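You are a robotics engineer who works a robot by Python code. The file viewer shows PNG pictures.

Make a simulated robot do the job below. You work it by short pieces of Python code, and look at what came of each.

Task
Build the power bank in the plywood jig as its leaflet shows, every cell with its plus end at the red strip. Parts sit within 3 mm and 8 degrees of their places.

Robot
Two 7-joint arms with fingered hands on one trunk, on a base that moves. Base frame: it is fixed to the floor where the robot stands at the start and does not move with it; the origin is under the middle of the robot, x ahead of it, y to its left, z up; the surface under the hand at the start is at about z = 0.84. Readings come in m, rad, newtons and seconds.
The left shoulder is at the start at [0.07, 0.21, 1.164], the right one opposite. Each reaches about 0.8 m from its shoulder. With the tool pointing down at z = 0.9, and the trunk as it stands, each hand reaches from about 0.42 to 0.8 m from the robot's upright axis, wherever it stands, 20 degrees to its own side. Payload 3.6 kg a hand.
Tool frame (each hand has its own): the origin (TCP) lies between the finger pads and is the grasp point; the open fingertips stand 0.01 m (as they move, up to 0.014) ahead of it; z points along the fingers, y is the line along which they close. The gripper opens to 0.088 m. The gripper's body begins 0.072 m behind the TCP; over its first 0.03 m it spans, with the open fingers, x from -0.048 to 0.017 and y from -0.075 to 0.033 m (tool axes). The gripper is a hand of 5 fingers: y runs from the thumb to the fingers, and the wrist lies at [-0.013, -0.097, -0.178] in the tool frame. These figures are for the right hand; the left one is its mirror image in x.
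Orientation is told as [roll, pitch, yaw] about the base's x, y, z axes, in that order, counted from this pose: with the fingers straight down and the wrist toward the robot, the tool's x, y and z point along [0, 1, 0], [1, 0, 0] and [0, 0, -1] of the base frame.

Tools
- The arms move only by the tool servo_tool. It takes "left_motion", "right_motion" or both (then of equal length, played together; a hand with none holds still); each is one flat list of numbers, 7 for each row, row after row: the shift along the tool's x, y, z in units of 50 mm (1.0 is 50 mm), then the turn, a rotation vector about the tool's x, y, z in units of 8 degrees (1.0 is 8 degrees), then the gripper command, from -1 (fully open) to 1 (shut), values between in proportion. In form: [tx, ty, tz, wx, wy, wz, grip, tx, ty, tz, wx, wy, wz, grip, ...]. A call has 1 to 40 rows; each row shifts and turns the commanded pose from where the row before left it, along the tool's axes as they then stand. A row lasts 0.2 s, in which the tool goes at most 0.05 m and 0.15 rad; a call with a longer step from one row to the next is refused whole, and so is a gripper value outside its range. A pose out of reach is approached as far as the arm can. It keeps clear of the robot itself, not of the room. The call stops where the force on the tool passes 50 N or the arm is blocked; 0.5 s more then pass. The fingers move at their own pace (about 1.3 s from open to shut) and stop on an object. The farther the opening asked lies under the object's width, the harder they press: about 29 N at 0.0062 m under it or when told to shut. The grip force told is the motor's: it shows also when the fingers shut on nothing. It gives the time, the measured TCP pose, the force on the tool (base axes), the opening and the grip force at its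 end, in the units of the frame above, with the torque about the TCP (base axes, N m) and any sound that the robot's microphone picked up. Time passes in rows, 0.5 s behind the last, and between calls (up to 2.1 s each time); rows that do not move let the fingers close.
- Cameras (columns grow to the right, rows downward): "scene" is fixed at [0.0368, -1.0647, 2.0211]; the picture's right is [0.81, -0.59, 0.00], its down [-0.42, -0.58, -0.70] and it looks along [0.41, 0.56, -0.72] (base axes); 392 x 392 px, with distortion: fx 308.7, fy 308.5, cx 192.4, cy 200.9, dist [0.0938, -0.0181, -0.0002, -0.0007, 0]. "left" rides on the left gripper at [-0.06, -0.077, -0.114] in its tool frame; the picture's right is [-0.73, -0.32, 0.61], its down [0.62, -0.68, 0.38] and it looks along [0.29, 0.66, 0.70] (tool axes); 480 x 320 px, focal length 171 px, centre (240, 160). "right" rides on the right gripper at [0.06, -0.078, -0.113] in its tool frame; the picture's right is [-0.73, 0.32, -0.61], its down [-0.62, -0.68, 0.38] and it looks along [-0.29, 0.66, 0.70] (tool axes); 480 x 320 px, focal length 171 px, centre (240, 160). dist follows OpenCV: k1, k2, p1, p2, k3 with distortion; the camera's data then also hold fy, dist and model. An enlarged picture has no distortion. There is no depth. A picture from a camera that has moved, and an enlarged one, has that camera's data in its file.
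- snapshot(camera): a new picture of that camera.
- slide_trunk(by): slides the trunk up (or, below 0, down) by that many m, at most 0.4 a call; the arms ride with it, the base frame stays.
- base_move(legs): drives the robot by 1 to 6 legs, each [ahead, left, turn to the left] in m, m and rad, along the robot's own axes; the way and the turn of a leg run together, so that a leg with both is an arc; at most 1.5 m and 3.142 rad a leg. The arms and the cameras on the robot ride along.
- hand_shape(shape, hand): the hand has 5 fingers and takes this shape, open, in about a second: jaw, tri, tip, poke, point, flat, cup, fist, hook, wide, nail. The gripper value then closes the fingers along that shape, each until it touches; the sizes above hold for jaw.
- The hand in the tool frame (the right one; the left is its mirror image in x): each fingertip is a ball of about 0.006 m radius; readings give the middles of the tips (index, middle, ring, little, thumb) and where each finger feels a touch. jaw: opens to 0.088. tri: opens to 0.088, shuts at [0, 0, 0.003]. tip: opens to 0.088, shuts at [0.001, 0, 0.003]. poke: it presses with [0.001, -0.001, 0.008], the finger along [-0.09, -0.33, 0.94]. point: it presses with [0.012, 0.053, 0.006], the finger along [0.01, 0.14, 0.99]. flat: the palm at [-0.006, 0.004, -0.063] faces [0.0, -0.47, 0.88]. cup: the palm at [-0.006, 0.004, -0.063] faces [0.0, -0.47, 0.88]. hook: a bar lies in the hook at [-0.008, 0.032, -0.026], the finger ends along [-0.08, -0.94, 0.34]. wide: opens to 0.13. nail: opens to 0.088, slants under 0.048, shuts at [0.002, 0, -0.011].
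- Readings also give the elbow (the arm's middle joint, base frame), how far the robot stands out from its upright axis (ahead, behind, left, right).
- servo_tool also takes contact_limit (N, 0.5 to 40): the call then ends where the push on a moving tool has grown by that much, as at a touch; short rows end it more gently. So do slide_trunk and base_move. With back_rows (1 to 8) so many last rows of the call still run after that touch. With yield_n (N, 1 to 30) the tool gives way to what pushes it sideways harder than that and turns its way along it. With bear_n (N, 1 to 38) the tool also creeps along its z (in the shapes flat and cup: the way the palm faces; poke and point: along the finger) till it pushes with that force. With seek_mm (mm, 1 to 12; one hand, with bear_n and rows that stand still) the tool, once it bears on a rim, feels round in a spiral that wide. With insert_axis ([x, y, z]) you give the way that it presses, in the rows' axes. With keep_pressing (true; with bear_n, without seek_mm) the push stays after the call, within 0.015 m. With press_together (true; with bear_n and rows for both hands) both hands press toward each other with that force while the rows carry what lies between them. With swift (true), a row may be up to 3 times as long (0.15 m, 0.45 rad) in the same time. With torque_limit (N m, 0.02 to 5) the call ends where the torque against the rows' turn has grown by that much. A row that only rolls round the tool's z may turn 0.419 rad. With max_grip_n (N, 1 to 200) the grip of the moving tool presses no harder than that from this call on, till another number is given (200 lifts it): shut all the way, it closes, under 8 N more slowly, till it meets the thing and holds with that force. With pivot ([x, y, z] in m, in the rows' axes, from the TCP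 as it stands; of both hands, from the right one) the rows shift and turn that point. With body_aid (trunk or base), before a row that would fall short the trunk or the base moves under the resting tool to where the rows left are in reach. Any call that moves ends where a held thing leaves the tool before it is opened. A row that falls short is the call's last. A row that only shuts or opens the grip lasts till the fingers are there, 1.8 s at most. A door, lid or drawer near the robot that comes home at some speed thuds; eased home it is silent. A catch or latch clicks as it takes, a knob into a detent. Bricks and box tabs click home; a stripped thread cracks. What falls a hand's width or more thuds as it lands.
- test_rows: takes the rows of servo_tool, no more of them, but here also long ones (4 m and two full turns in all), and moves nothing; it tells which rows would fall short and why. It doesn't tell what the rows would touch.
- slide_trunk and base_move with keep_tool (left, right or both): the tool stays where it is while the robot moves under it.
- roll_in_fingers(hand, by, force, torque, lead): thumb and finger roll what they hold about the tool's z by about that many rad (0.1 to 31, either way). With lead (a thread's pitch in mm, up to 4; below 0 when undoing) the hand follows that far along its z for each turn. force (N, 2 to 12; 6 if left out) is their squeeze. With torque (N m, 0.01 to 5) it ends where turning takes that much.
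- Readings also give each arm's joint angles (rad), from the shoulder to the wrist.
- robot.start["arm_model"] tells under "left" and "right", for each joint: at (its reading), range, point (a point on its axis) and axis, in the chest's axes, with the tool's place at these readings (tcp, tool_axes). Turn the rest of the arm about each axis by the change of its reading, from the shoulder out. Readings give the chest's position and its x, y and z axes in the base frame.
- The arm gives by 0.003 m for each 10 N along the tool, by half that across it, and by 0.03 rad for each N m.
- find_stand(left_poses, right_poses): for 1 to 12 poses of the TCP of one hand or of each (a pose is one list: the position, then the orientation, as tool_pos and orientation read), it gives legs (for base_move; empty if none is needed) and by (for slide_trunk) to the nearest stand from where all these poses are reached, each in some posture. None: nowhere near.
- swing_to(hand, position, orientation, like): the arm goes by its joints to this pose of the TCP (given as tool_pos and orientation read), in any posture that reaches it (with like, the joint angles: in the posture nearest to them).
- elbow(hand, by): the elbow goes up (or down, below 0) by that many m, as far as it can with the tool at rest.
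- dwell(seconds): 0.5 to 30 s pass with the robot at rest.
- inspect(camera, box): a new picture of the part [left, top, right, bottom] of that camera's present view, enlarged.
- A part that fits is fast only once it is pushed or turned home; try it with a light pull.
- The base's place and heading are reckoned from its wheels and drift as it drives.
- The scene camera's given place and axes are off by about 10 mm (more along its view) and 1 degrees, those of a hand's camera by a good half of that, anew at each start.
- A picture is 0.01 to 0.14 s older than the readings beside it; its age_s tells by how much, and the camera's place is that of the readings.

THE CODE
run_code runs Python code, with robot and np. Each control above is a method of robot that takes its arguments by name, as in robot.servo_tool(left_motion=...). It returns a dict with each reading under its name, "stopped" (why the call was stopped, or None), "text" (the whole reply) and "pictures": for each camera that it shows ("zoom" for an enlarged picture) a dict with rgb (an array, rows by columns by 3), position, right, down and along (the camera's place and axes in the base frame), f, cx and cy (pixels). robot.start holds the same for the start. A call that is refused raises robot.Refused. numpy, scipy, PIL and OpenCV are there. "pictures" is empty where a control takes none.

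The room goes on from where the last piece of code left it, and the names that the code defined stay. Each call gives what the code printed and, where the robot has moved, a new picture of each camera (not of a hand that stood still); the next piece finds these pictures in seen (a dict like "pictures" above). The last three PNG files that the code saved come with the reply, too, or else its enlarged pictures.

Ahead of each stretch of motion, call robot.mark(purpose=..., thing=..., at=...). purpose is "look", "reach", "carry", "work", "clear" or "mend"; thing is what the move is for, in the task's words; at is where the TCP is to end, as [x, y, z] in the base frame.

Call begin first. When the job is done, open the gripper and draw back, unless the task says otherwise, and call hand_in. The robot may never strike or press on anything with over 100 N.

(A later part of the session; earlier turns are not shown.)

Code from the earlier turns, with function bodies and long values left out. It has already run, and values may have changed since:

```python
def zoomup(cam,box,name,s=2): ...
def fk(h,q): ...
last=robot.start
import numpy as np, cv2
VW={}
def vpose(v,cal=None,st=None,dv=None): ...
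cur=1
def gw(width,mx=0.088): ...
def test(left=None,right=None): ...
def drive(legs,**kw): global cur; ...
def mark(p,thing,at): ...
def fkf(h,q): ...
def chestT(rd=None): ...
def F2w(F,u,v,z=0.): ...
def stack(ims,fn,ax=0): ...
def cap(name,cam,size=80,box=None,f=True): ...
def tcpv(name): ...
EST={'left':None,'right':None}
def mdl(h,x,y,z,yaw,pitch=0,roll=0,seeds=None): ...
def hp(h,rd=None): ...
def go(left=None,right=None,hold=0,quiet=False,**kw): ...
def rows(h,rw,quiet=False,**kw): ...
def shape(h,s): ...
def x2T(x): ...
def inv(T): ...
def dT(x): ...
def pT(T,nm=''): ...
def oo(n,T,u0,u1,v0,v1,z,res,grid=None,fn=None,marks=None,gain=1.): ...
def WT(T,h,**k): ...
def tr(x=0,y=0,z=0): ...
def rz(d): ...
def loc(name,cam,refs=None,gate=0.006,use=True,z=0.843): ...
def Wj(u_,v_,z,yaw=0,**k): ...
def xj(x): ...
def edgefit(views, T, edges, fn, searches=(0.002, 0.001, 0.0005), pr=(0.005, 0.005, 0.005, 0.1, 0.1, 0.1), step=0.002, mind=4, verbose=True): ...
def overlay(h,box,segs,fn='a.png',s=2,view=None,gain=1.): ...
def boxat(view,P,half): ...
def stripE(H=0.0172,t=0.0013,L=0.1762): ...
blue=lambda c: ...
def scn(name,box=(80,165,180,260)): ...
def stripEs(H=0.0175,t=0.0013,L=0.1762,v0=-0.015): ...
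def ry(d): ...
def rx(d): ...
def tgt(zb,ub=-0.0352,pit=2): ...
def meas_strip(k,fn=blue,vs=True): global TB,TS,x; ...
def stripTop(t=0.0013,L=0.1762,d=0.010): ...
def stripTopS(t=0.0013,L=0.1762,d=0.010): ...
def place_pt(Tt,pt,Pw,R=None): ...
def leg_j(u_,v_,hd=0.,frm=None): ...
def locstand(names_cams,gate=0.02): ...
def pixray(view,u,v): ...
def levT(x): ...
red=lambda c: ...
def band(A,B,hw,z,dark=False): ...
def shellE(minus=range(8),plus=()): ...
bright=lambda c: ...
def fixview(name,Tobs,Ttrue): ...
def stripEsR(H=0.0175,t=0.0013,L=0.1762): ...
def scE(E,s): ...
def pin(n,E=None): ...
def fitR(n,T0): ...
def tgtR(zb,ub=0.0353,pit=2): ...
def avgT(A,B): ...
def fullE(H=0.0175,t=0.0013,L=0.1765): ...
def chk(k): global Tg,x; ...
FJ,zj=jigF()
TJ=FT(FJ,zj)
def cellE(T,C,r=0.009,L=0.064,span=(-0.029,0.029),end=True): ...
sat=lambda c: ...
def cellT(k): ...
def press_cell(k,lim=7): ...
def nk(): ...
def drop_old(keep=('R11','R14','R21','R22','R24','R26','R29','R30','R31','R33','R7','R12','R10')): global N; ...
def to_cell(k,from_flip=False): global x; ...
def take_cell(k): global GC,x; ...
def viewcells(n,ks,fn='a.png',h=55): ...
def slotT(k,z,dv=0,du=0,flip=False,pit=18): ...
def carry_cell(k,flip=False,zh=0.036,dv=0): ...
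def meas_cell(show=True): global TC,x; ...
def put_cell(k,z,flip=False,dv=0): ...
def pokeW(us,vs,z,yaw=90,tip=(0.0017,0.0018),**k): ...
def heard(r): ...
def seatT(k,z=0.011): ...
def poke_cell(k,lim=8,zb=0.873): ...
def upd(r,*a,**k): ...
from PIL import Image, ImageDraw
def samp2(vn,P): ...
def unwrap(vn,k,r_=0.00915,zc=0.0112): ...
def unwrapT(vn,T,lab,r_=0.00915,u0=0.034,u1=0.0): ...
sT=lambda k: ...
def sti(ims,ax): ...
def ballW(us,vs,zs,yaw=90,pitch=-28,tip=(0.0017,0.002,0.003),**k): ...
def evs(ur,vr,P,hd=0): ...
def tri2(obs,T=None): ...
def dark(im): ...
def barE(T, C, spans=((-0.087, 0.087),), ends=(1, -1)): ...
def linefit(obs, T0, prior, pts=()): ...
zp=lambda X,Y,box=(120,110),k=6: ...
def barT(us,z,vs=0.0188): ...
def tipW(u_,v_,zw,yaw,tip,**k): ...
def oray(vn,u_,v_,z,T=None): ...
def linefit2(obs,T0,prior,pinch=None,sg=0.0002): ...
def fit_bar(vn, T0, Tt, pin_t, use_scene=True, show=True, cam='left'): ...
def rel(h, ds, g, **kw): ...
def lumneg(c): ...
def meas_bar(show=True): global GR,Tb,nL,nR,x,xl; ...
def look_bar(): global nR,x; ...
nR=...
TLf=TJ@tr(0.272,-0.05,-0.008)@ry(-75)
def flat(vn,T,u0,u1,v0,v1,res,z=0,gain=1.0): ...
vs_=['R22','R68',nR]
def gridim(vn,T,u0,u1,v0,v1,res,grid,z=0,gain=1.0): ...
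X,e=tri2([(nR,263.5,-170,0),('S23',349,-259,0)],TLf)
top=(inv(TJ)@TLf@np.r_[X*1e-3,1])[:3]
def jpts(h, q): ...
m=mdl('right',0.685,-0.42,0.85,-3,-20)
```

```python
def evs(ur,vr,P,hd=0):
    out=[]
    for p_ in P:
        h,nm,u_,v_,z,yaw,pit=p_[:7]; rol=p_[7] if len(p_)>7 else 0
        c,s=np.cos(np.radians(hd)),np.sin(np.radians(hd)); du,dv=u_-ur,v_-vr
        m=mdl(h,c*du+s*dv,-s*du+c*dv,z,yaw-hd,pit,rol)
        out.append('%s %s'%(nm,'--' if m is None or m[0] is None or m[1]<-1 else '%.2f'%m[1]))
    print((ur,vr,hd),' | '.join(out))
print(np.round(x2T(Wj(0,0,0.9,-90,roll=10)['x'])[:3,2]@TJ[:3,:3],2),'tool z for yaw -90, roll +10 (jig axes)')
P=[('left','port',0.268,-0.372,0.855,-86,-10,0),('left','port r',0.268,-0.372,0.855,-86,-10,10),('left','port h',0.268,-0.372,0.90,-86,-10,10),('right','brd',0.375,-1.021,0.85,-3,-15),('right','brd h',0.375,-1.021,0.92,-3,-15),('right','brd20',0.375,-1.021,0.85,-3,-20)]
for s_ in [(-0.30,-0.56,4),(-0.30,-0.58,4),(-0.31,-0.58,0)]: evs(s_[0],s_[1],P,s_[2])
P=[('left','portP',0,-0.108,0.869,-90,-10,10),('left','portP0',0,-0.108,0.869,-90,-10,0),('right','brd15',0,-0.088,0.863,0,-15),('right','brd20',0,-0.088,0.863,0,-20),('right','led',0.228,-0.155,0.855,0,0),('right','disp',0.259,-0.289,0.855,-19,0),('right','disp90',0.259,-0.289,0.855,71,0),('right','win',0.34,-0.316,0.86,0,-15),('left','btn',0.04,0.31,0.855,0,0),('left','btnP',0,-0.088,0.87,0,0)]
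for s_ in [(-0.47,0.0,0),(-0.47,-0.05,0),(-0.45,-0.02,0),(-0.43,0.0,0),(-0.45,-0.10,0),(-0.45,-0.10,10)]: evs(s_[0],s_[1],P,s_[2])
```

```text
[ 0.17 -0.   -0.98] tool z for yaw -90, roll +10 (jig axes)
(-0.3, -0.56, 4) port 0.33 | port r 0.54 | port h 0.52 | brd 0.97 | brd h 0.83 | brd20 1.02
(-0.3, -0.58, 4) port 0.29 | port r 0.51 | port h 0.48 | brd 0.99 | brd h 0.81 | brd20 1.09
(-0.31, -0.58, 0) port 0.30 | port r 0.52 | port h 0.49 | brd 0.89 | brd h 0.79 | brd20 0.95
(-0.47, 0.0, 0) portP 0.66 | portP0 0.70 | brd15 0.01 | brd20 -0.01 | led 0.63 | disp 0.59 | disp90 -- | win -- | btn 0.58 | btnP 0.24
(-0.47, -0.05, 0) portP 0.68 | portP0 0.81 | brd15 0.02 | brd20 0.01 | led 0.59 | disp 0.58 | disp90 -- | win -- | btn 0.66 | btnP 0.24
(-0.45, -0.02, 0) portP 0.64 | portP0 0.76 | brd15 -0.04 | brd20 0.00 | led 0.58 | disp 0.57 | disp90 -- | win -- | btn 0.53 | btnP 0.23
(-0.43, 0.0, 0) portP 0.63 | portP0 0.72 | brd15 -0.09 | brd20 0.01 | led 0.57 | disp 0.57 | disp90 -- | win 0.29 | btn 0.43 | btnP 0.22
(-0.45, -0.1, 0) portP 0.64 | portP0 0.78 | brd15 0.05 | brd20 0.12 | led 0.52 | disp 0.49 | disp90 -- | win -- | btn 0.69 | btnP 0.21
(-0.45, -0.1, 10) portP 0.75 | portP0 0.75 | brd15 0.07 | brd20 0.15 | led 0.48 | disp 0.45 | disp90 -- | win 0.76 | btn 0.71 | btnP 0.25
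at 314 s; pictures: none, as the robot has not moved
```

```python
for dz in (0,0.08,-0.08):
    P=[('left','portP',0,-0.108,0.869+dz,-90,-10,10),('right','brd0',0,-0.088,0.863+dz,0,0),('right','brd10',0,-0.088,0.863+dz,0,-10),('right','brd20',0,-0.088,0.863+dz,0,-20),('right','led',0.228,-0.155,0.855+dz,0,-20),('right','disp',0.259,-0.289,0.855+dz,-19,-20),('right','win',0.34,-0.316,0.86+dz,0,-20),('left','btn',0.04,0.31,0.855+dz,0,-15),('left','btnP',0,-0.088,0.87+dz,0,-15)]
    print('trunk',-dz)
    for s_ in [(-0.50,-0.05,0),(-0.54,-0.05,0),(-0.54,-0.12,0),(-0.50,-0.12,10),(-0.58,-0.10,0)]: evs(s_[0],s_[1],P,s_[2])
```

```text
trunk 0
(-0.5, -0.05, 0) portP 0.75 | brd0 0.25 | brd10 0.14 | brd20 -0.02 | led 0.71 | disp 0.69 | win -- | btn 0.66 | btnP 0.11
(-0.54, -0.05, 0) portP 0.78 | brd0 0.29 | brd10 0.20 | brd20 0.08 | led 0.54 | disp -- | win -- | btn 0.77 | btnP 0.14
(-0.54, -0.12, 0) portP 0.82 | brd0 0.28 | brd10 0.20 | brd20 0.07 | led -- | disp -- | win -- | btn 0.95 | btnP 0.14
(-0.5, -0.12, 10) portP 0.78 | brd0 0.22 | brd10 0.11 | brd20 0.07 | led 0.55 | disp 0.48 | win -- | btn 0.87 | btnP 0.14
(-0.58, -0.1, 0) portP 0.72 | brd0 0.33 | brd10 0.26 | brd20 0.16 | led -- | disp -- | win -- | btn 0.90 | btnP 0.21
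trunk -0.08
(-0.5, -0.05, 0) portP 0.80 | brd0 0.28 | brd10 0.20 | brd20 0.08 | led 0.60 | disp 0.56 | win -- | btn 0.55 | btnP 0.19
(-0.54, -0.05, 0) portP 0.78 | brd0 0.30 | brd10 0.23 | brd20 0.12 | led 0.65 | disp 0.46 | win -- | btn 0.71 | btnP 0.21
(-0.54, -0.12, 0) portP 0.74 | brd0 0.30 | brd10 0.24 | brd20 0.15 | led 0.45 | disp 0.30 | win -- | btn 0.77 | btnP 0.19
(-0.5, -0.12, 10) portP 0.73 | brd0 0.26 | brd10 0.19 | brd20 0.09 | led 0.45 | disp 0.38 | win 0.45 | btn 0.75 | btnP 0.21
(-0.58, -0.1, 0) portP 0.66 | brd0 0.32 | brd10 0.26 | brd20 0.17 | led -- | disp -- | win -- | btn 0.76 | btnP 0.22
trunk 0.08
(-0.5, -0.05, 0) portP 0.76 | brd0 0.26 | brd10 0.15 | brd20 0.17 | led 0.57 | disp -- | win -- | btn 0.85 | btnP 0.06
(-0.54, -0.05, 0) portP 0.71 | brd0 0.33 | brd10 0.25 | brd20 0.23 | led -- | disp -- | win -- | btn 0.92 | btnP 0.14
(-0.54, -0.12, 0) portP 0.85 | brd0 0.30 | brd10 0.21 | brd20 0.18 | led -- | disp -- | win -- | btn 1.12 | btnP 0.18
(-0.5, -0.12, 10) portP 0.72 | brd0 0.19 | brd10 0.06 | brd20 0.12 | led 0.69 | disp 0.65 | win -- | btn 1.05 | btnP 0.16
(-0.58, -0.1, 0) portP 0.73 | brd0 0.38 | brd10 0.32 | brd20 0.27 | led -- | disp -- | win -- | btn 1.09 | btnP 0.27
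at 314 s; pictures: none, as the robot has not moved
```

```python
mark('reach','port plate and board',F2w(FJ,0.20,-0.72,0.98))
shape('left','tri'); shape('right','tip')
wl=[Wj(0.01,0.17,0.975,-80,pitch=-8,roll=8,g=gw(0.019))]
wr=[Wj(0.05,-0.27,0.98,-3,pitch=-8,g=gw(0.024))]
rt=test(left=wl,right=wr)
if 'every row' in rt['text']:
    r=go(left=wl,right=wr,hold=3); print(r['stands out'],r['right_fingertips'],r['left_fingertips'])
```

```text
rows 9 every row is in reach
left fingertips at the last pose, as now bent (base frame): [[0.299, 0.132, 0.978], [0.313, 0.136, 0.98], [0.295, 0.196, 1.022], [0.301, 0.201, 1.029], [0.267, 0.224, 0.967]]
right fingertips at the last pose, as now bent (base frame): [[0.468, -0.233, 0.985], [0.413, -0.25, 1.02], [0.412, -0.264, 1.026], [0.411, -0.274, 1.031], [0.372, -0.249, 0.971]]
stopped: None | t 319.3 ['left_mean force: [0.07, -0.1, 0.01]', 'right_mean force: [-0.01, 0.29, 0.02]', "left joints allow a turn about the tool's z of: [2.443, -0.524]", "right joints allow a turn about the tool's z of: [1.745, -0.873]"]
  left [0.2771 0.1677 0.9749] [  8.82  -8.25 -69.03] F [-0.2, 0.1, -0.5] T [-0.01, 0.0, -0.01] w 0.0174 gf 0.1 mrg 0.62 
  right [ 0.3976 -0.2563  0.9795] [-0.29 -8.14  7.92] F [0.5, 0.5, 0.5] T [-0.01, 0.0, 0.02] w 0.0243 gf 0.0 mrg 0.25 
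  err mm/deg left [-0.48 -0.46 -0.1   0.82 -0.25  0.5 ]
  err mm/deg right [ 0.76  0.9  -0.5  -0.29 -0.14  0.45]
[0.538, 0.267, 0.537, 0.525] [[0.0, 0.0177, 0.0031], [-0.0074, -0.0029, -0.0396], [-0.0212, -0.006, -0.0461], [-0.0312, -0.0073, -0.051], [0.0, -0.0189, 0.0036]] [[-0.0064, 0.015, 0.003], [0.0069, 0.0157, 0.003], [0.021, -0.005, -0.0456], [0.0301, -0.0071, -0.0518], [0.0002, -0.0164, 0.0037]]
at 319 s; pictures: scene, right, left
```

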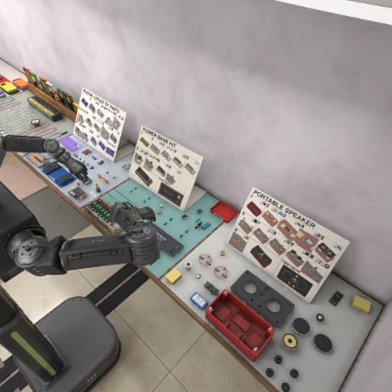

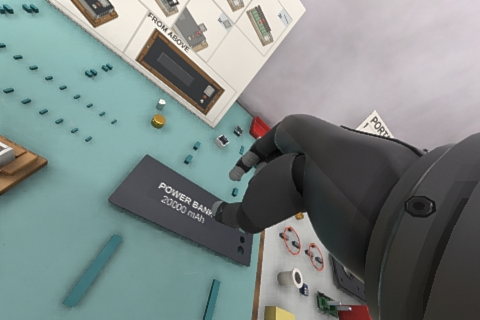

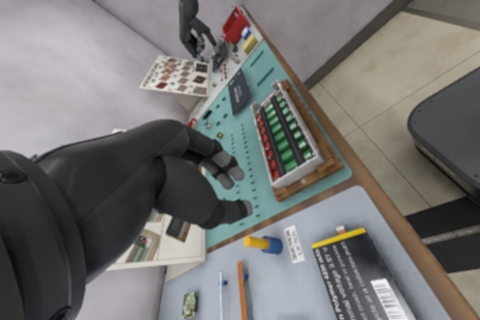

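```python
drop_old(); nR='R%d'%nk(); x=loc(nR,'right'); REF_LID=nR
r=drive([leg_j(-0.30,-0.56,4)]); print(r['stands out'])
nR='R%d'%nk()
locstand([(nR,'right'),('L18','left')])
print(cur, xj(hp('left')), xj(hp('right')), xj(tcpv('L18')), xj(tcpv(nR)))
```

```text
R79 tracks (86, 189) dv [ 0.49 -0.89 -1.5  -1.14 -2.06  0.24]
  view-cmd mm/deg [ 0.67  0.07 -0.81 -0.3  -0.2   0.41]  view-read [-0.09 -0.82 -0.31 -0.01 -0.07 -0.04]
stopped: None | t 322.5 []
  left [ 0.4841 -0.2437  0.9723] [  8.48  -8.42 -63.24] F [-0.2, 0.9, 0.3] T [-0.04, -0.01, -0.01] w 0.0181 gf 0.1 mrg 0.62 
  right [ 0.6467 -0.6526  0.9793] [-0.4  -7.96 13.59] F [-0.3, -0.5, 0.0] T [-0.01, -0.03, -0.02] w 0.0243 gf 0.0 mrg 0.31 
[0.538, 0.267, 0.567, 0.511]
R80 (11, 11)
L18 (91, 139)
stand [-33.1  -1.8 -44.7] [array([ 0.5, -0.5, -0. , -0.2, -0.7, -1.6]), array([-0.5,  0.5,  0. , -1.8,  0.3,  0.8])] base in jig [-0.2954 -0.5628] 5.08
7 [ 144.32 -274.19  972.3     8.48   -8.42  -74.28] [ 225.63 -706.55  979.3    -0.4    -7.96    2.55] [ 144.38 -273.5   972.26    8.37   -8.56  -74.33] [ 226.08 -707.32  979.18   -0.44   -8.06    2.54]
at 323 s; pictures: scene, right, left, 3253_zoom.png, 3254_zoom.png, 3255_zoom.png
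```

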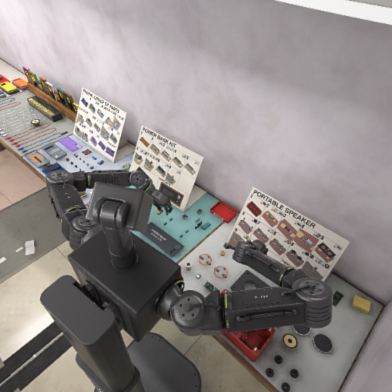

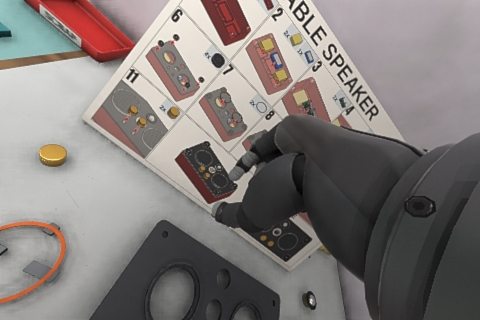

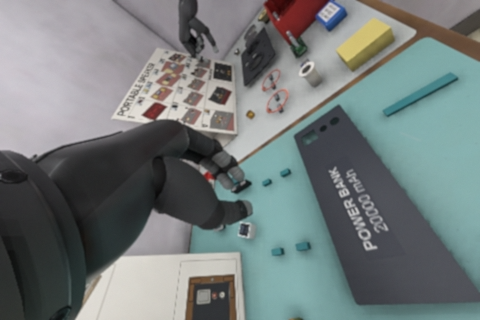

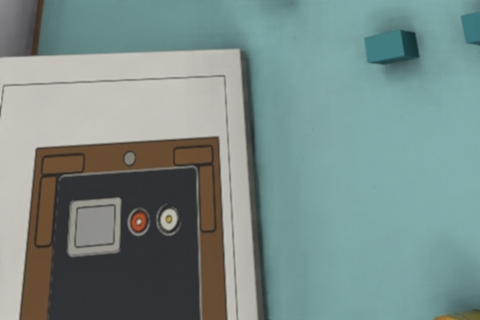

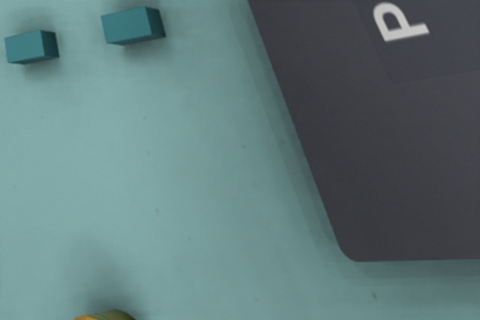

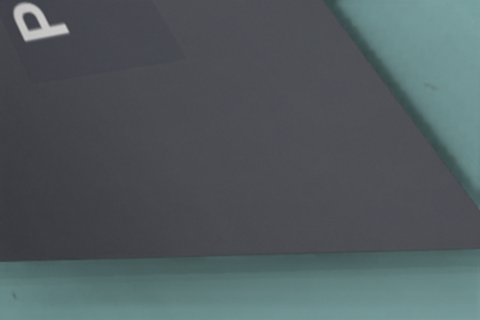

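```python
EST['left']=tcpv('L18'); EST['right']=tcpv(nR)
TP=TJ@tr(0.2683,-0.3722,0.0075)@rz(3.7)   # port plate: top centre
def portW(T,dz,**k):
    # left TCP pose pinching the plate 4 mm under its top
    Tt=T@tr(0,0,-0.004+dz); w=Wj(0,0,0.9,-90,pitch=-10,roll=10); R=T[:3,:3]@TJ[:3,:3].T@x2T(w['x'])[:3,:3]
    M_=np.eye(4); M_[:3,:3]=R; M_[:3,3]=Tt[:3,3]-R@np.array([0,-0.0005,0.0035]); return WT(M_,'left',yaw0=-80,**k)
wl=[portW(TP,0.06,b=0.03),portW(TP,0.022,v=0.015)]
wr=[Wj(0.262,-0.985,0.985,-3,pitch=-8,b=0.04),Wj(0.355,-1.021,0.93,-3,pitch=-10,b=0.03,v=0.03),Wj(0.369,-1.021,0.882,-3,pitch=-10,v=0.015)]
rt=test(left=wl,right=wr)
if 'every row' in rt['text']:
    mark('reach','board',wr[-1]['x'][:3]-[0,0,0.03])
    r=go(left=wl,right=wr,hold=1); print(r['stands out'])
    xl=loc('L19','left'); nR='R%d'%nk(); x=loc(nR,'right'); print(xj(xl),xj(x))
    oo(nR,TJ,0.33,0.42,-1.05,-0.99,-0.0075,0.0001,0.005,'a.png',gain=1.6); zoomup('right',[170,120,300,250],'b.png',3)
    stack([oo(v_,TJ,0.235,0.305,-0.395,-0.35,0.0075,0.0001,0.005,gain=1.4) for v_ in ['R22','L19']],'c.png',1)
```

```text
rows 16 every row is in reach
left fingertips at the last pose, as now bent (base frame): [[0.649, -0.312, 0.878], [0.662, -0.308, 0.881], [0.658, -0.278, 0.927], [0.665, -0.274, 0.934], [0.646, -0.281, 0.874]]
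right fingertips at the last pose, as now bent (base frame): [[0.912, -0.902, 0.882], [0.885, -0.914, 0.921], [0.884, -0.928, 0.926], [0.884, -0.939, 0.931], [0.876, -0.908, 0.876]]
stopped: None | t 327.3 ["left joints allow a turn about the tool's z of: [0.873, -0.524]", "right joints allow a turn about the tool's z of: [0.0, 0.0]"]
  left [ 0.6318 -0.3203  0.881 ] [ 10.08  -9.57 -75.73] F [-0.1, 0.2, 0.2] T [0.0, 0.01, 0.01] w 0.0181 gf 0.0 mrg 0.54 
  right [ 0.8454 -0.9411  0.8812] [ 0.11 -9.8   7.46] F [0.8, 1.0, -0.6] T [0.03, 0.0, 0.03] w 0.0246 gf 0.2 mrg 0.47 
  err mm/deg left [ 2.33 -2.2   3.22  0.08  0.43  0.1 ]
  err mm/deg right [-1.53 -3.31 -0.8   0.11  0.2  -0.  ]
[0.652, 0.267, 0.448, 0.572]
L19 tracks (17, 22) dv [-0.   -0.5  -0.2   0.21 -0.22 -0.79]
  view-cmd mm/deg [-0.1  -2.23  3.26 -0.03  0.47 -0.02]  view-read [-2.43 -0.04  0.03 -0.11  0.04 -0.13]
R81 tracks (17, 17) dv [ 0.54 -0.13  0.35  0.03 -0.23 -0.38]
  view-cmd mm/deg [ 0.19 -4.09  0.72 -0.05  0.16 -0.2 ]  view-read [ 1.72 -0.78  1.52 -0.16 -0.05 -0.2 ]
[ 267.18 -374.31  881.03    9.97   -9.53  -86.32] [  368.44 -1025.05   882.72    -0.05    -9.84    -3.2 ]
at 327 s; pictures: scene, right, left, a.png, b.png, c.png
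```

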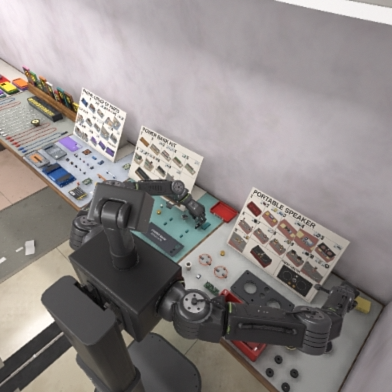

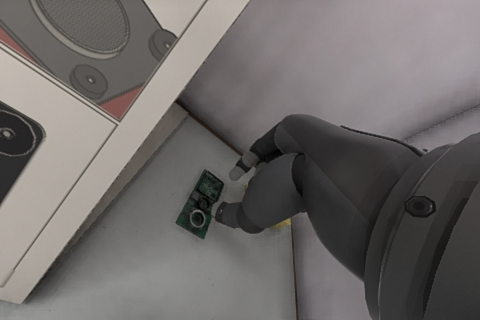

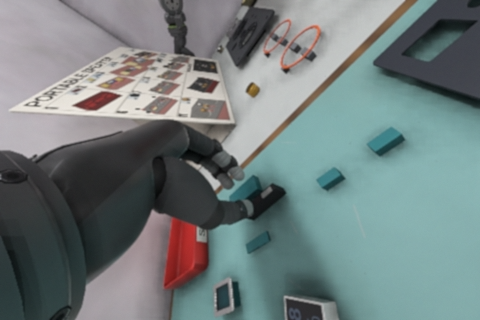

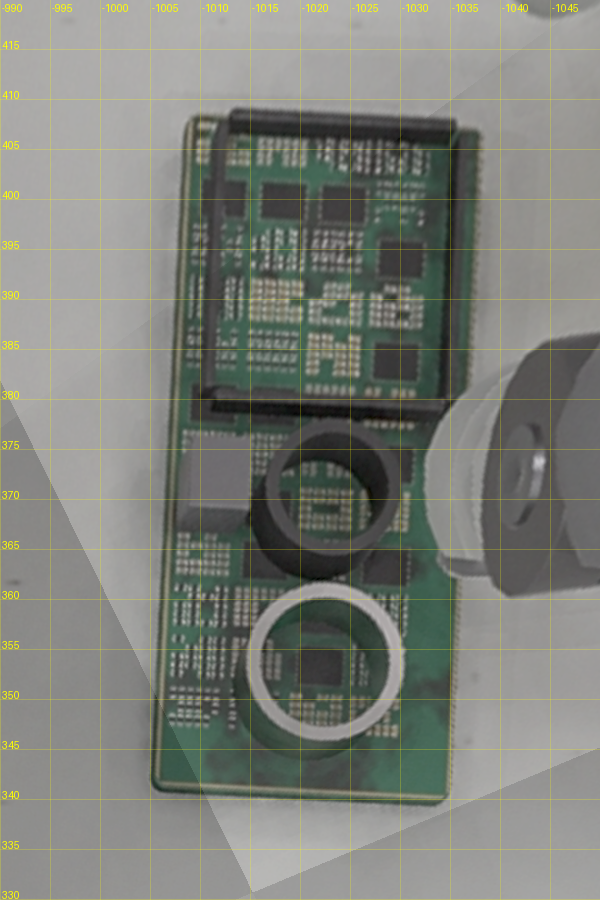

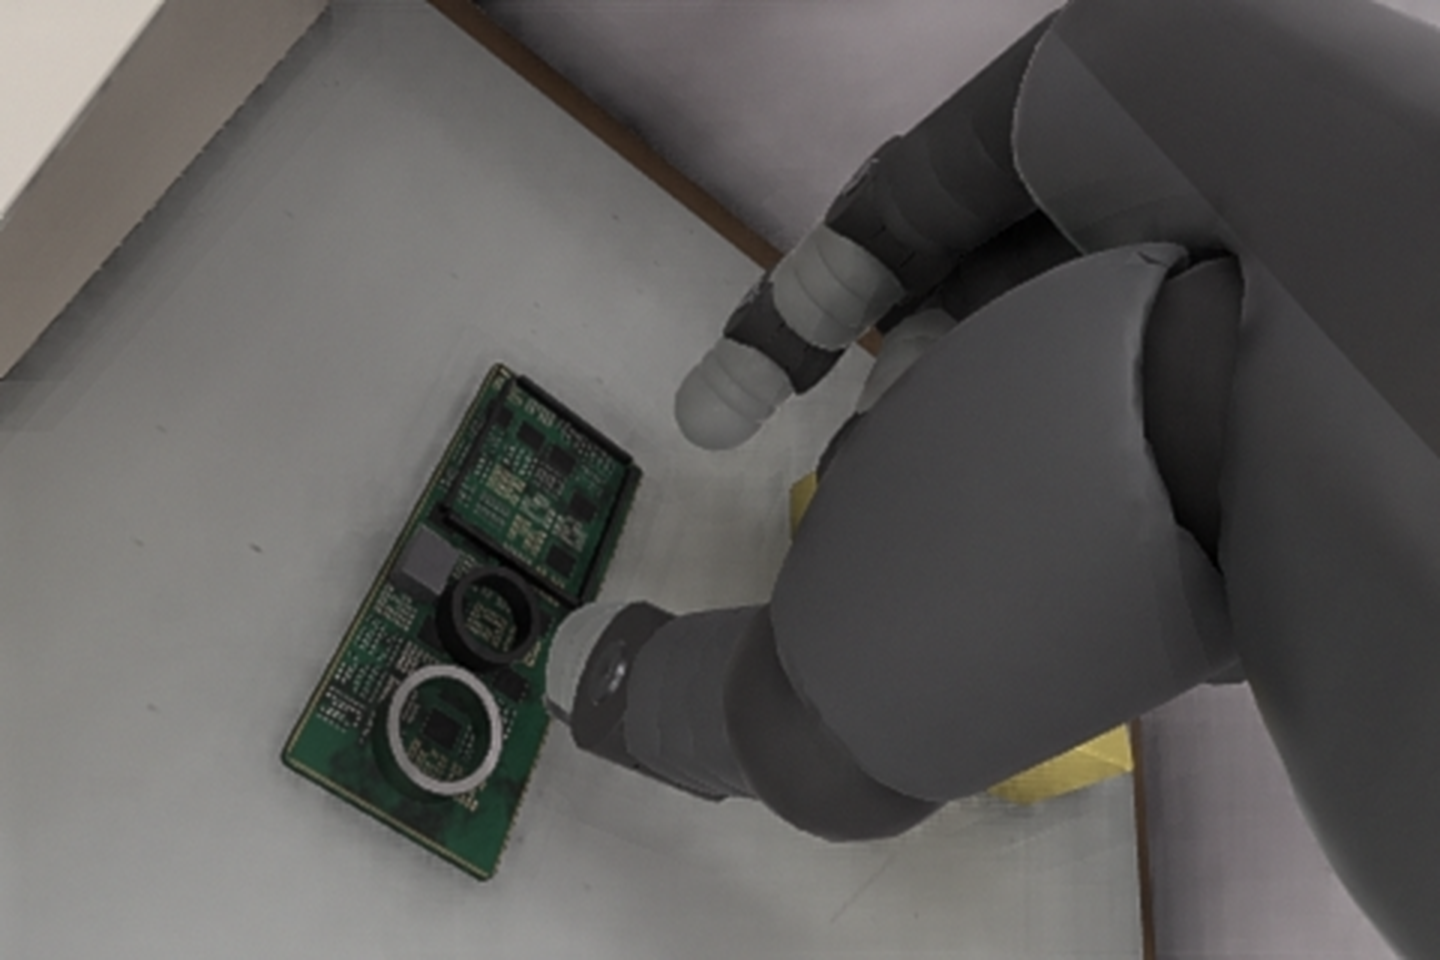

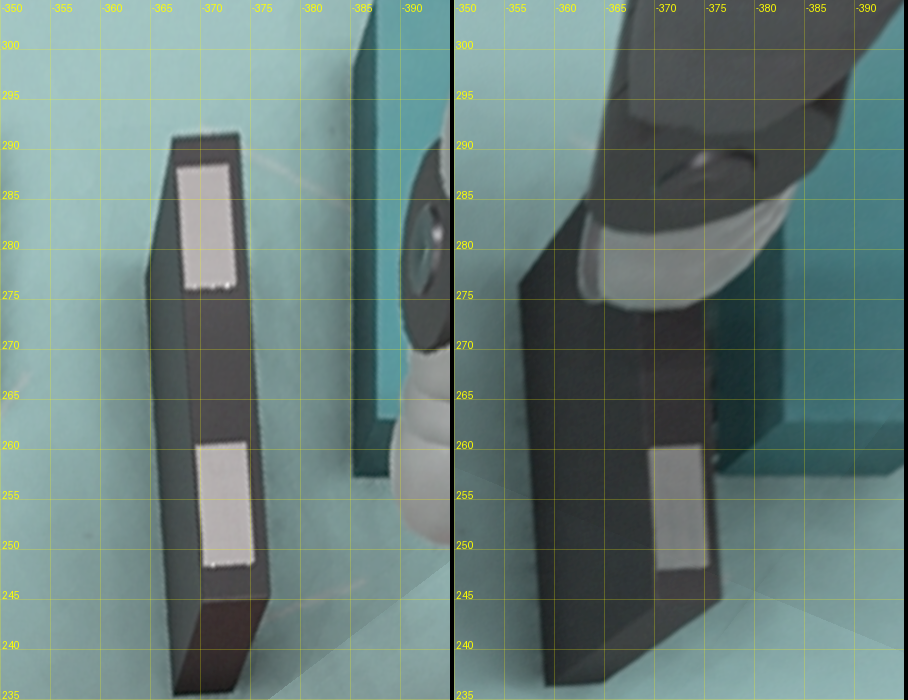

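```python
print(np.round((inv(TJ)@np.r_[vpose(VW[nR])[1],1])[:3]*1e3))
TBd=TJ@tr(0.3740,-1.0217,-0.0075)@rz(-2.9)   # board: middle of its top face
def circ(cx,cy,r_,z,a0=0,a1=360,n=18,inside=-1):
    a=np.radians(np.linspace(a0,a1,n+1)); Pn=np.stack([cx+r_*np.cos(a),cy+r_*np.sin(a),0*a+z],1)
    return [(Pn[i],Pn[i+1],Pn[i]+inside*0.0007*np.array([np.cos(a[i]),np.sin(a[i]),0])) for i in range(n)]
def rect(x0,x1,y0,y1,z):
    c=[np.array(p) for p in [(x0,y0,z),(x1,y0,z),(x1,y1,z),(x0,y1,z)]]; m=np.mean(c,0)
    return [(c[i],c[(i+1)%4],c[i]+0.001*(m-(c[i]+c[(i+1)%4])/2)/np.linalg.norm(m-(c[i]+c[(i+1)%4])/2)) for i in range(4)]
ims=[oo(nR,TBd,-0.037,0.037,-0.018,0.018,z_,0.00008,0.005,gain=2.0) for z_ in (0,0.002,0.004)]
stack(ims,'a.png',1)
```

```text
[ 279. -966.  134.]
at 327 s; pictures: a.png
```

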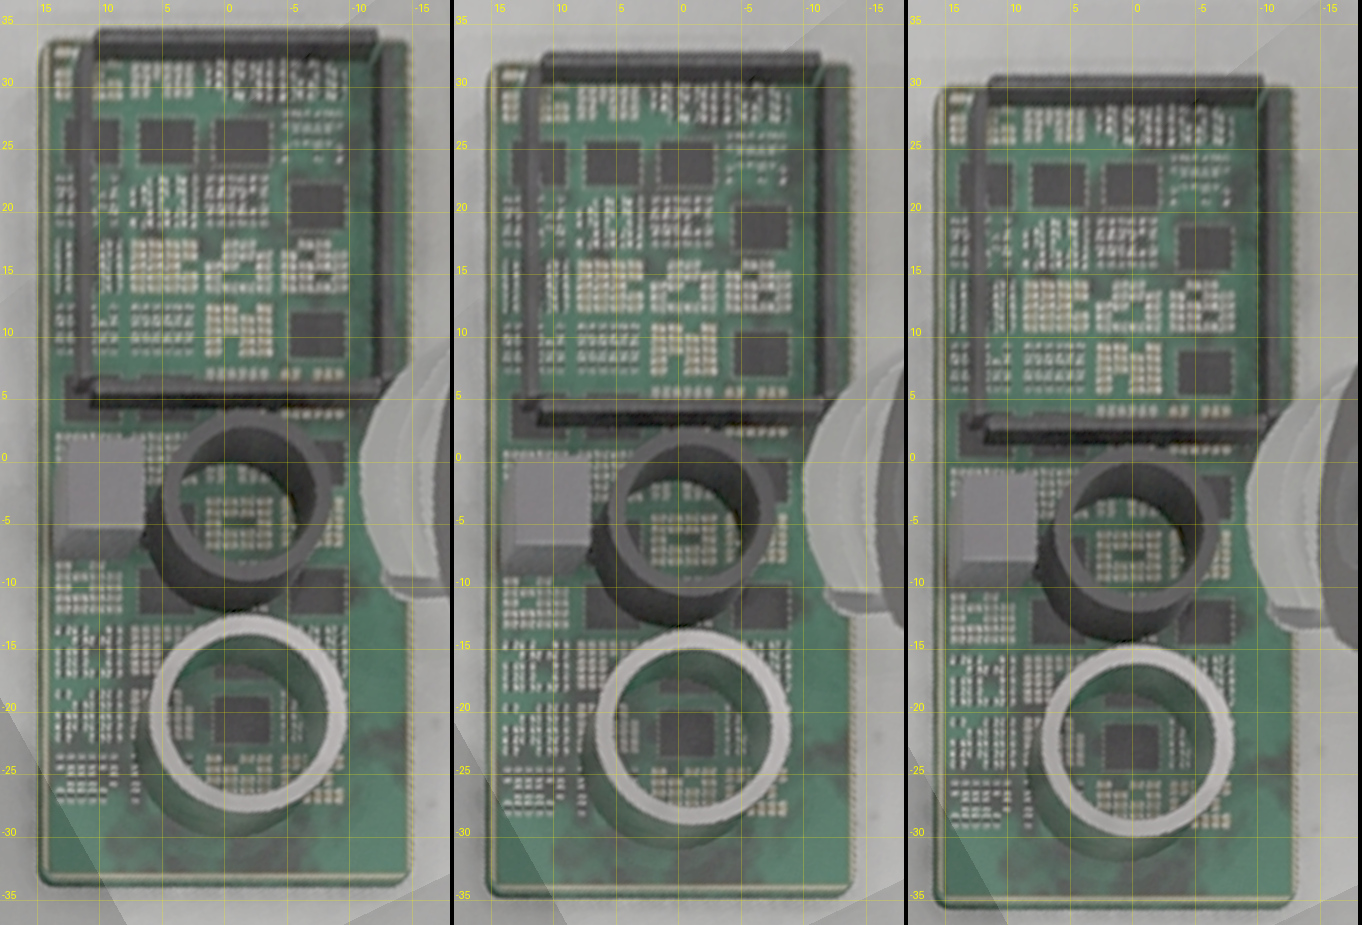

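```python
EST['left']=xl; EST['right']=x
def portW(T,dz,**k):
    Tt=T@tr(0,0,-0.005+dz); w=Wj(0,0,0.9,-90,pitch=0,roll=10); R=T[:3,:3]@TJ[:3,:3].T@x2T(w['x'])[:3,:3]
    M_=np.eye(4); M_[:3,:3]=R; M_[:3,3]=Tt[:3,3]-R@np.array([0,-0.0005,0.0033]); return WT(M_,'left',yaw0=-80,**k)
def ringT(T,dz,pit=-3):
    w=Wj(0,0,0.9,0,pitch=pit); R=T[:3,:3]@TJ[:3,:3].T@x2T(w['x'])[:3,:3]
    M_=np.eye(4); M_[:3,:3]=R; M_[:3,3]=(T@np.r_[-0.0138,-0.0003,0.0068+dz,1])[:3]-R@np.array([0.0003,-0.0005,0.0033]); return M_
wl=[portW(TP,0.014,g=gw(0.014),v=0.006)]
wr=[WT(ringT(TBd,0.0095),'right',g=gw(0.0055),v=0.008)]
rt=test(left=wl,right=wr)
if 'every row' in rt['text']:
    r=go(left=wl,right=wr,hold=3); print(r['right_fingertips'],r['left_fingertips'])
    xl=loc('L20','left'); print(xj(xl)); pT(inv(TP)@x2T(xl),'left in plate')
    nB=nR; nR='R%d'%nk(); x=loc(nR,'right'); pT(inv(TBd)@x2T(x),'right in board')
    stack([oo(v_,TBd,-0.037,0.037,-0.018,0.018,0,0.00008,0.005,gain=2.0) for v_ in (nB,nR)],'a.png',1); zoomup('right',[185,135,275,235],'b.png',2)
    stack([oo(v_,TJ,0.235,0.305,-0.395,-0.35,0.0075,0.0001,0.005,gain=1.4) for v_ in ['R22','L20']],'c.png',1)
```

```text
rows 5 every row is in reach
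left fingertips at the last pose, as now bent (base frame): [[0.649, -0.31, 0.863], [0.662, -0.306, 0.866], [0.661, -0.284, 0.916], [0.668, -0.281, 0.924], [0.647, -0.278, 0.865]]
right fingertips at the last pose, as now bent (base frame): [[0.903, -0.9, 0.858], [0.882, -0.912, 0.9], [0.881, -0.926, 0.906], [0.881, -0.936, 0.911], [0.867, -0.907, 0.856]]
stopped: None | t 329.6 ['left_mean force: [-0.15, 0.07, -0.25]', 'right_mean force: [0.36, -0.11, 0.39]', "left joints allow a turn about the tool's z of: [0.873, -0.524]", "right joints allow a turn about the tool's z of: [0.0, 0.0]"]
  left [ 0.6295 -0.3192  0.8669] [ 10.08  -0.34 -75.73] F [-0.4, 0.3, 0.1] T [-0.02, 0.0, 0.0] w 0.0153 gf 0.1 mrg 0.57 
  right [ 0.8362 -0.9381  0.8618] [ 0.29 -3.32  7.75] F [-0.3, 0.5, -0.4] T [-0.01, 0.03, 0.0] w 0.0087 gf 5.1 mrg 0.59 
  err mm/deg left [-0.11 -0.51 -1.65  0.08 -0.34  0.1 ]
  err mm/deg right [-2.57  1.86  0.88  0.29 -0.32  0.18]
[[0.0012, 0.0045, 0.0027], [-0.0071, -0.003, -0.0458], [-0.0212, -0.0067, -0.0512], [-0.0298, -0.0071, -0.0557], [0.0001, -0.0042, 0.0012]] [[-0.0066, 0.0137, 0.0029], [0.007, 0.0126, 0.0033], [0.021, -0.005, -0.0456], [0.0307, -0.0065, -0.0519], [0.0001, -0.0139, 0.0019]]
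L20 tracks (34, 54) dv [-1.54  0.26  0.99 -2.07  1.62 -0.71]
  view-cmd mm/deg [-0.79 -0.12 -0.85 -0.05 -0.37  0.01]  view-read [-0.68  0.39  0.8  -0.14 -0.02 -0.09]
[ 266.96 -372.71  867.7     9.95   -0.37  -86.29]
left in plate [-1.4 -0.4 11.4] rpy [179.63  -9.95   0.08]
R82 tracks (13, 20) dv [ 0.95  0.38  0.36 -0.37 -0.01  0.59]
  view-cmd mm/deg [-0.99  0.29  1.04  0.42 -0.44  0.12]  view-read [ 1.58 -1.57  0.16  0.13 -0.12 -0.06]
right in board [-14.4  -0.2  20.7] rpy [176.56  -0.42  90.15]
at 330 s; pictures: scene, right, left, a.png, b.png, c.png
```

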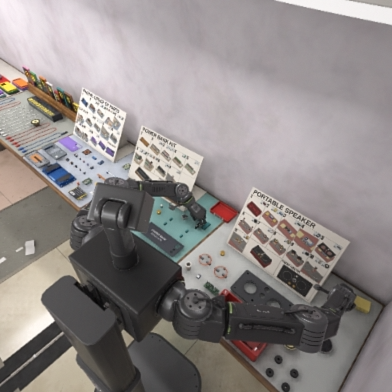

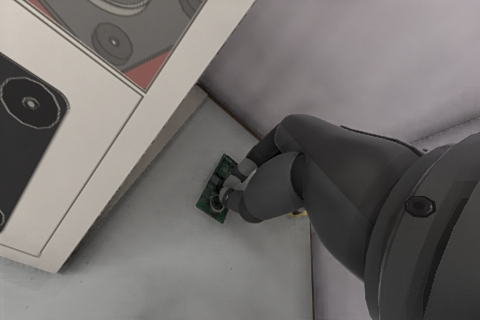

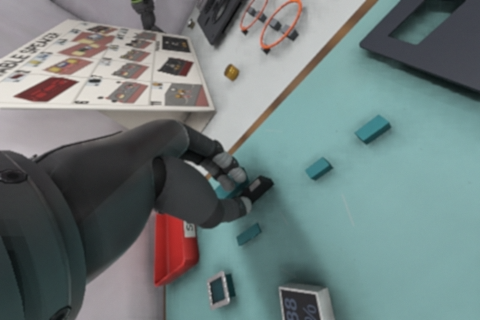

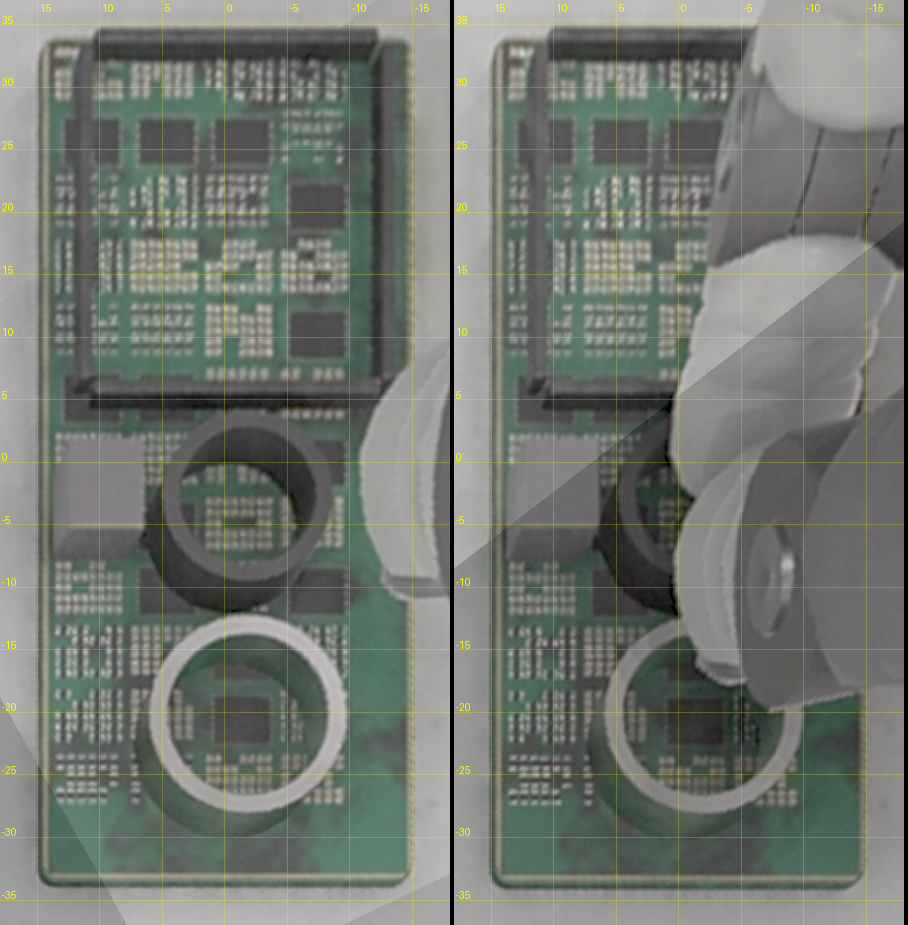

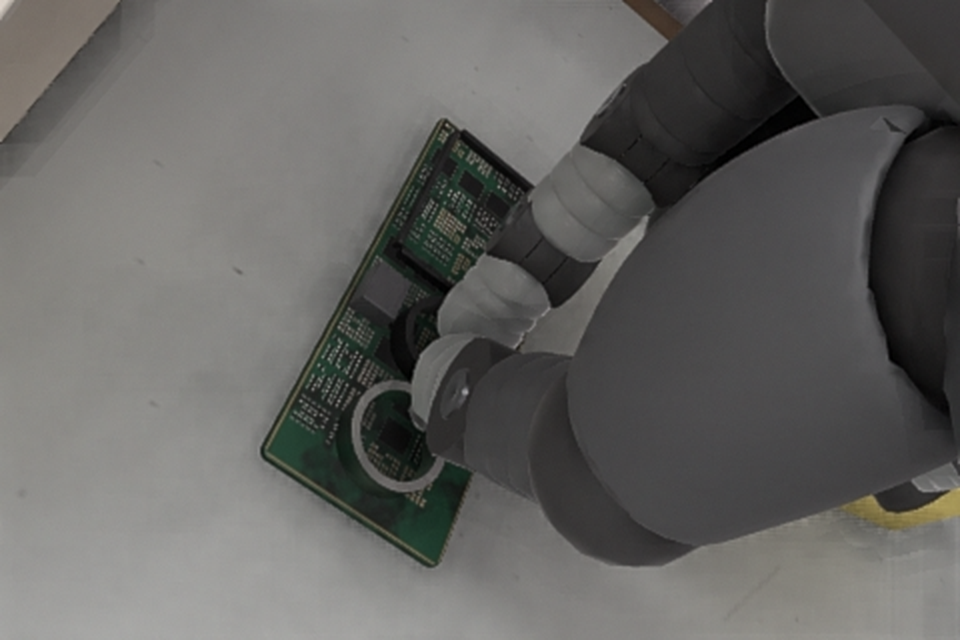

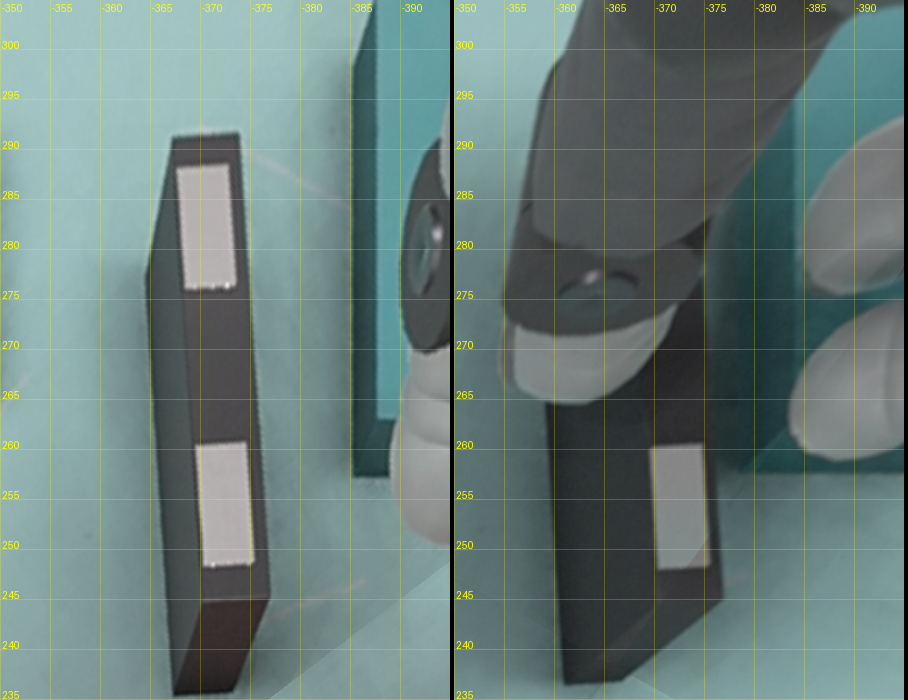

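```python
EST['left']=xl
mark('reach','port plate',portW(TP,0)['x'][:3])
r=go(left=[portW(TP,0,v=0.004)],contact_limit=3)
if not r['stopped']:
    r=rows('left',[[0,0,0,0,0,0,1]],max_grip_n=9); print(r['left_fingertips'])
    xl=loc('L21','left'); print(xj(xl)); pT(inv(TP)@x2T(xl),'left in plate')
    stack([oo(v_,TJ,0.235,0.305,-0.395,-0.35,0.0075,0.0001,0.005,gain=1.4) for v_ in ['R22','L21']],'c.png',1); zoomup('left',[205,140,295,230],'a.png',2)
```

```text
stopped: None | t 331.0 ["left joints allow a turn about the tool's z of: [0.873, -0.524]"]
  left [ 0.6328 -0.3167  0.8546] [ 10.37   0.   -75.9 ] F [-0.6, 0.2, 0.3] T [0.01, 0.02, 0.0] w 0.0153 gf 0.1 mrg 0.58 
  err mm/deg left [ 3.11  2.04  0.05  0.37  0.   -0.07]
stopped: None | t 332.3 ['left_mean force: [-0.12, 0.08, 0.36]', 'left_touch: [[-0.0078, 0.0044, 0.0027], [0.0074, 0.0028, 0.0031], -, -, [0.0001, -0.0028, 0.0024]]', "left joints allow a turn about the tool's z of: [0.873, -0.524]"]
  left [ 0.6325 -0.3161  0.8543] [ 10.37   0.   -75.79] F [-0.5, -0.2, -0.2] T [0.02, -0.01, 0.03] w 0.0037 gf 9.0 mrg 0.58 
[[-0.007, 0.0079, 0.0029], [0.0081, 0.0069, 0.0028], [0.0209, -0.0067, -0.0493], [0.0299, -0.007, -0.0535], [-0.0003, -0.0078, 0.0018]]
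L21 tracks (27, 71) dv [0.4  0.33 0.94 0.4  0.3  0.57]
  view-cmd mm/deg [ 1.57  1.22  0.1   0.3   0.01 -0.  ]  view-read [-1.26 -1.33  0.34 -0.07  0.01 -0.05]
[ 269.53 -371.82  854.64   10.3     0.01  -86.3 ]
left in plate [ 1.2  0.3 -1.7] rpy [-179.99  -10.3    -0.01]
at 332 s; pictures: scene, left, c.png, a.png
```

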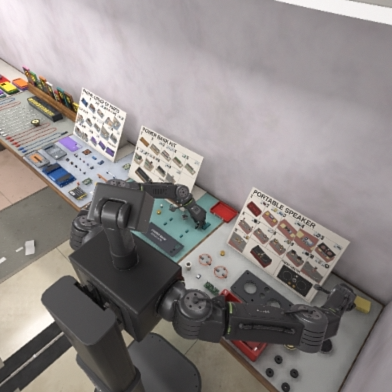

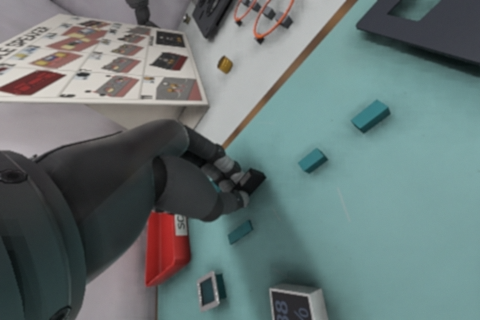

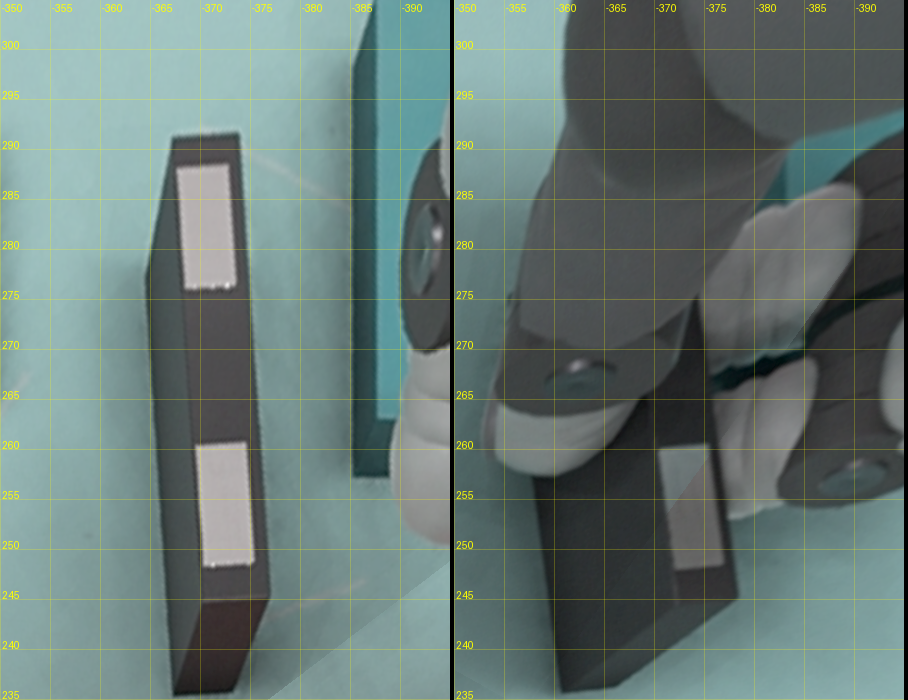

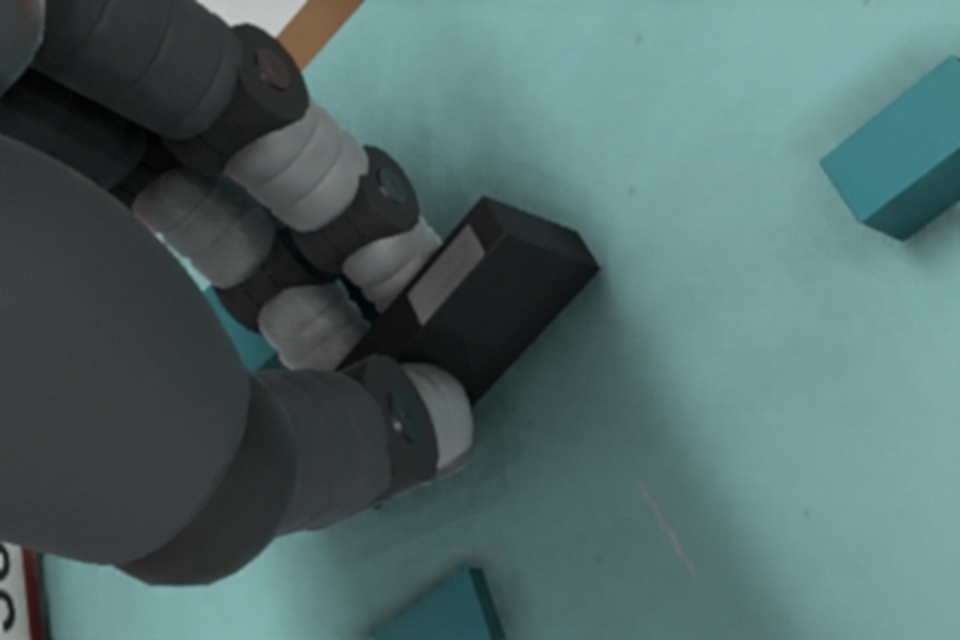

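```python
EST['left']=xl; EST['right']=x
GP0=inv(x2T(xl))@TP@tr(-0.0005,-0.0006,0)@rz(3.3)
a=xj(xl)
mark('carry','port plate',F2w(FJ,0.0,-0.108,0.869))
wl=[Wj(a[0]/1e3,a[1]/1e3,0.885,a[5],roll=a[3],v=0.015,b=0.015),Wj(0.20,-0.345,0.935,a[5],roll=a[3])]
wr=[WT(ringT(TBd,0.0075),'right',g=gw(0.0072),v=0.004)]
r=go(left=wl,right=wr,hold=2); print(r['right_fingertips'])
nR='R%d'%nk(); x=loc(nR,'right'); pT(inv(TBd)@x2T(x),'right in board')
for i in (0,4): print(np.round((inv(TBd)@x2T(x)@np.r_[r['right_fingertips'][i],1])[:3]*1e3,1))
stack([oo(v_,TBd,-0.037,0.037,-0.018,0.018,0,0.00008,0.005,gain=2.0) for v_ in (nB,nR)],'a.png',1); zoomup('right',[185,135,275,235],'b.png',2)
```

```text
stopped: None | t 334.1 ['left_mean force: [-0.66, -0.2, 0.6]', 'left_touch: [[-0.0073, 0.0034, 0.0029], [0.0069, 0.0026, 0.003], -, -, [0.0, -0.0037, 0.0027]]', 'right_mean force: [0.05, 0.05, -0.44]', "left joints allow a turn about the tool's z of: [2.443, -0.524]", "right joints allow a turn about the tool's z of: [0.0, 0.0]"]
  left [ 0.5608 -0.3068  0.937 ] [ 10.49   0.06 -75.79] F [-0.6, 0.5, -0.9] T [0.01, -0.03, -0.01] w 0.0028 gf 8.9 mrg 0.58 
  right [ 0.8381 -0.9385  0.8568] [-0.23 -2.52  7.75] F [0.0, -0.5, -0.1] T [0.02, 0.01, 0.0] w 0.0044 gf 0.1 mrg 0.61 
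  err mm/deg left [ 2.85 -3.09  2.    0.19  0.06  0.05]
  err mm/deg right [-0.68  1.47 -2.12 -0.23  0.48  0.18]
[[0.002, 0.0088, 0.0044], [-0.0074, -0.0027, -0.0391], [-0.0216, -0.0059, -0.0473], [-0.0315, -0.007, -0.052], [0.0001, -0.0102, 0.0028]]
R83 tracks (26, 45) dv [ 0.6  -0.76  0.66 -0.47 -1.06 -0.93]
  view-cmd mm/deg [ 0.3   0.87 -0.04 -0.25  0.42  0.27]  view-read [ 0.99 -0.6   2.08 -0.02 -0.06  0.09]
right in board [-13.1   0.2  17.6] rpy [177.42   0.25  90.26]
[-4.1  2.2 13.6]
[-23.1   0.3  14.3]
at 334 s; pictures: scene, right, left, a.png, b.png
```

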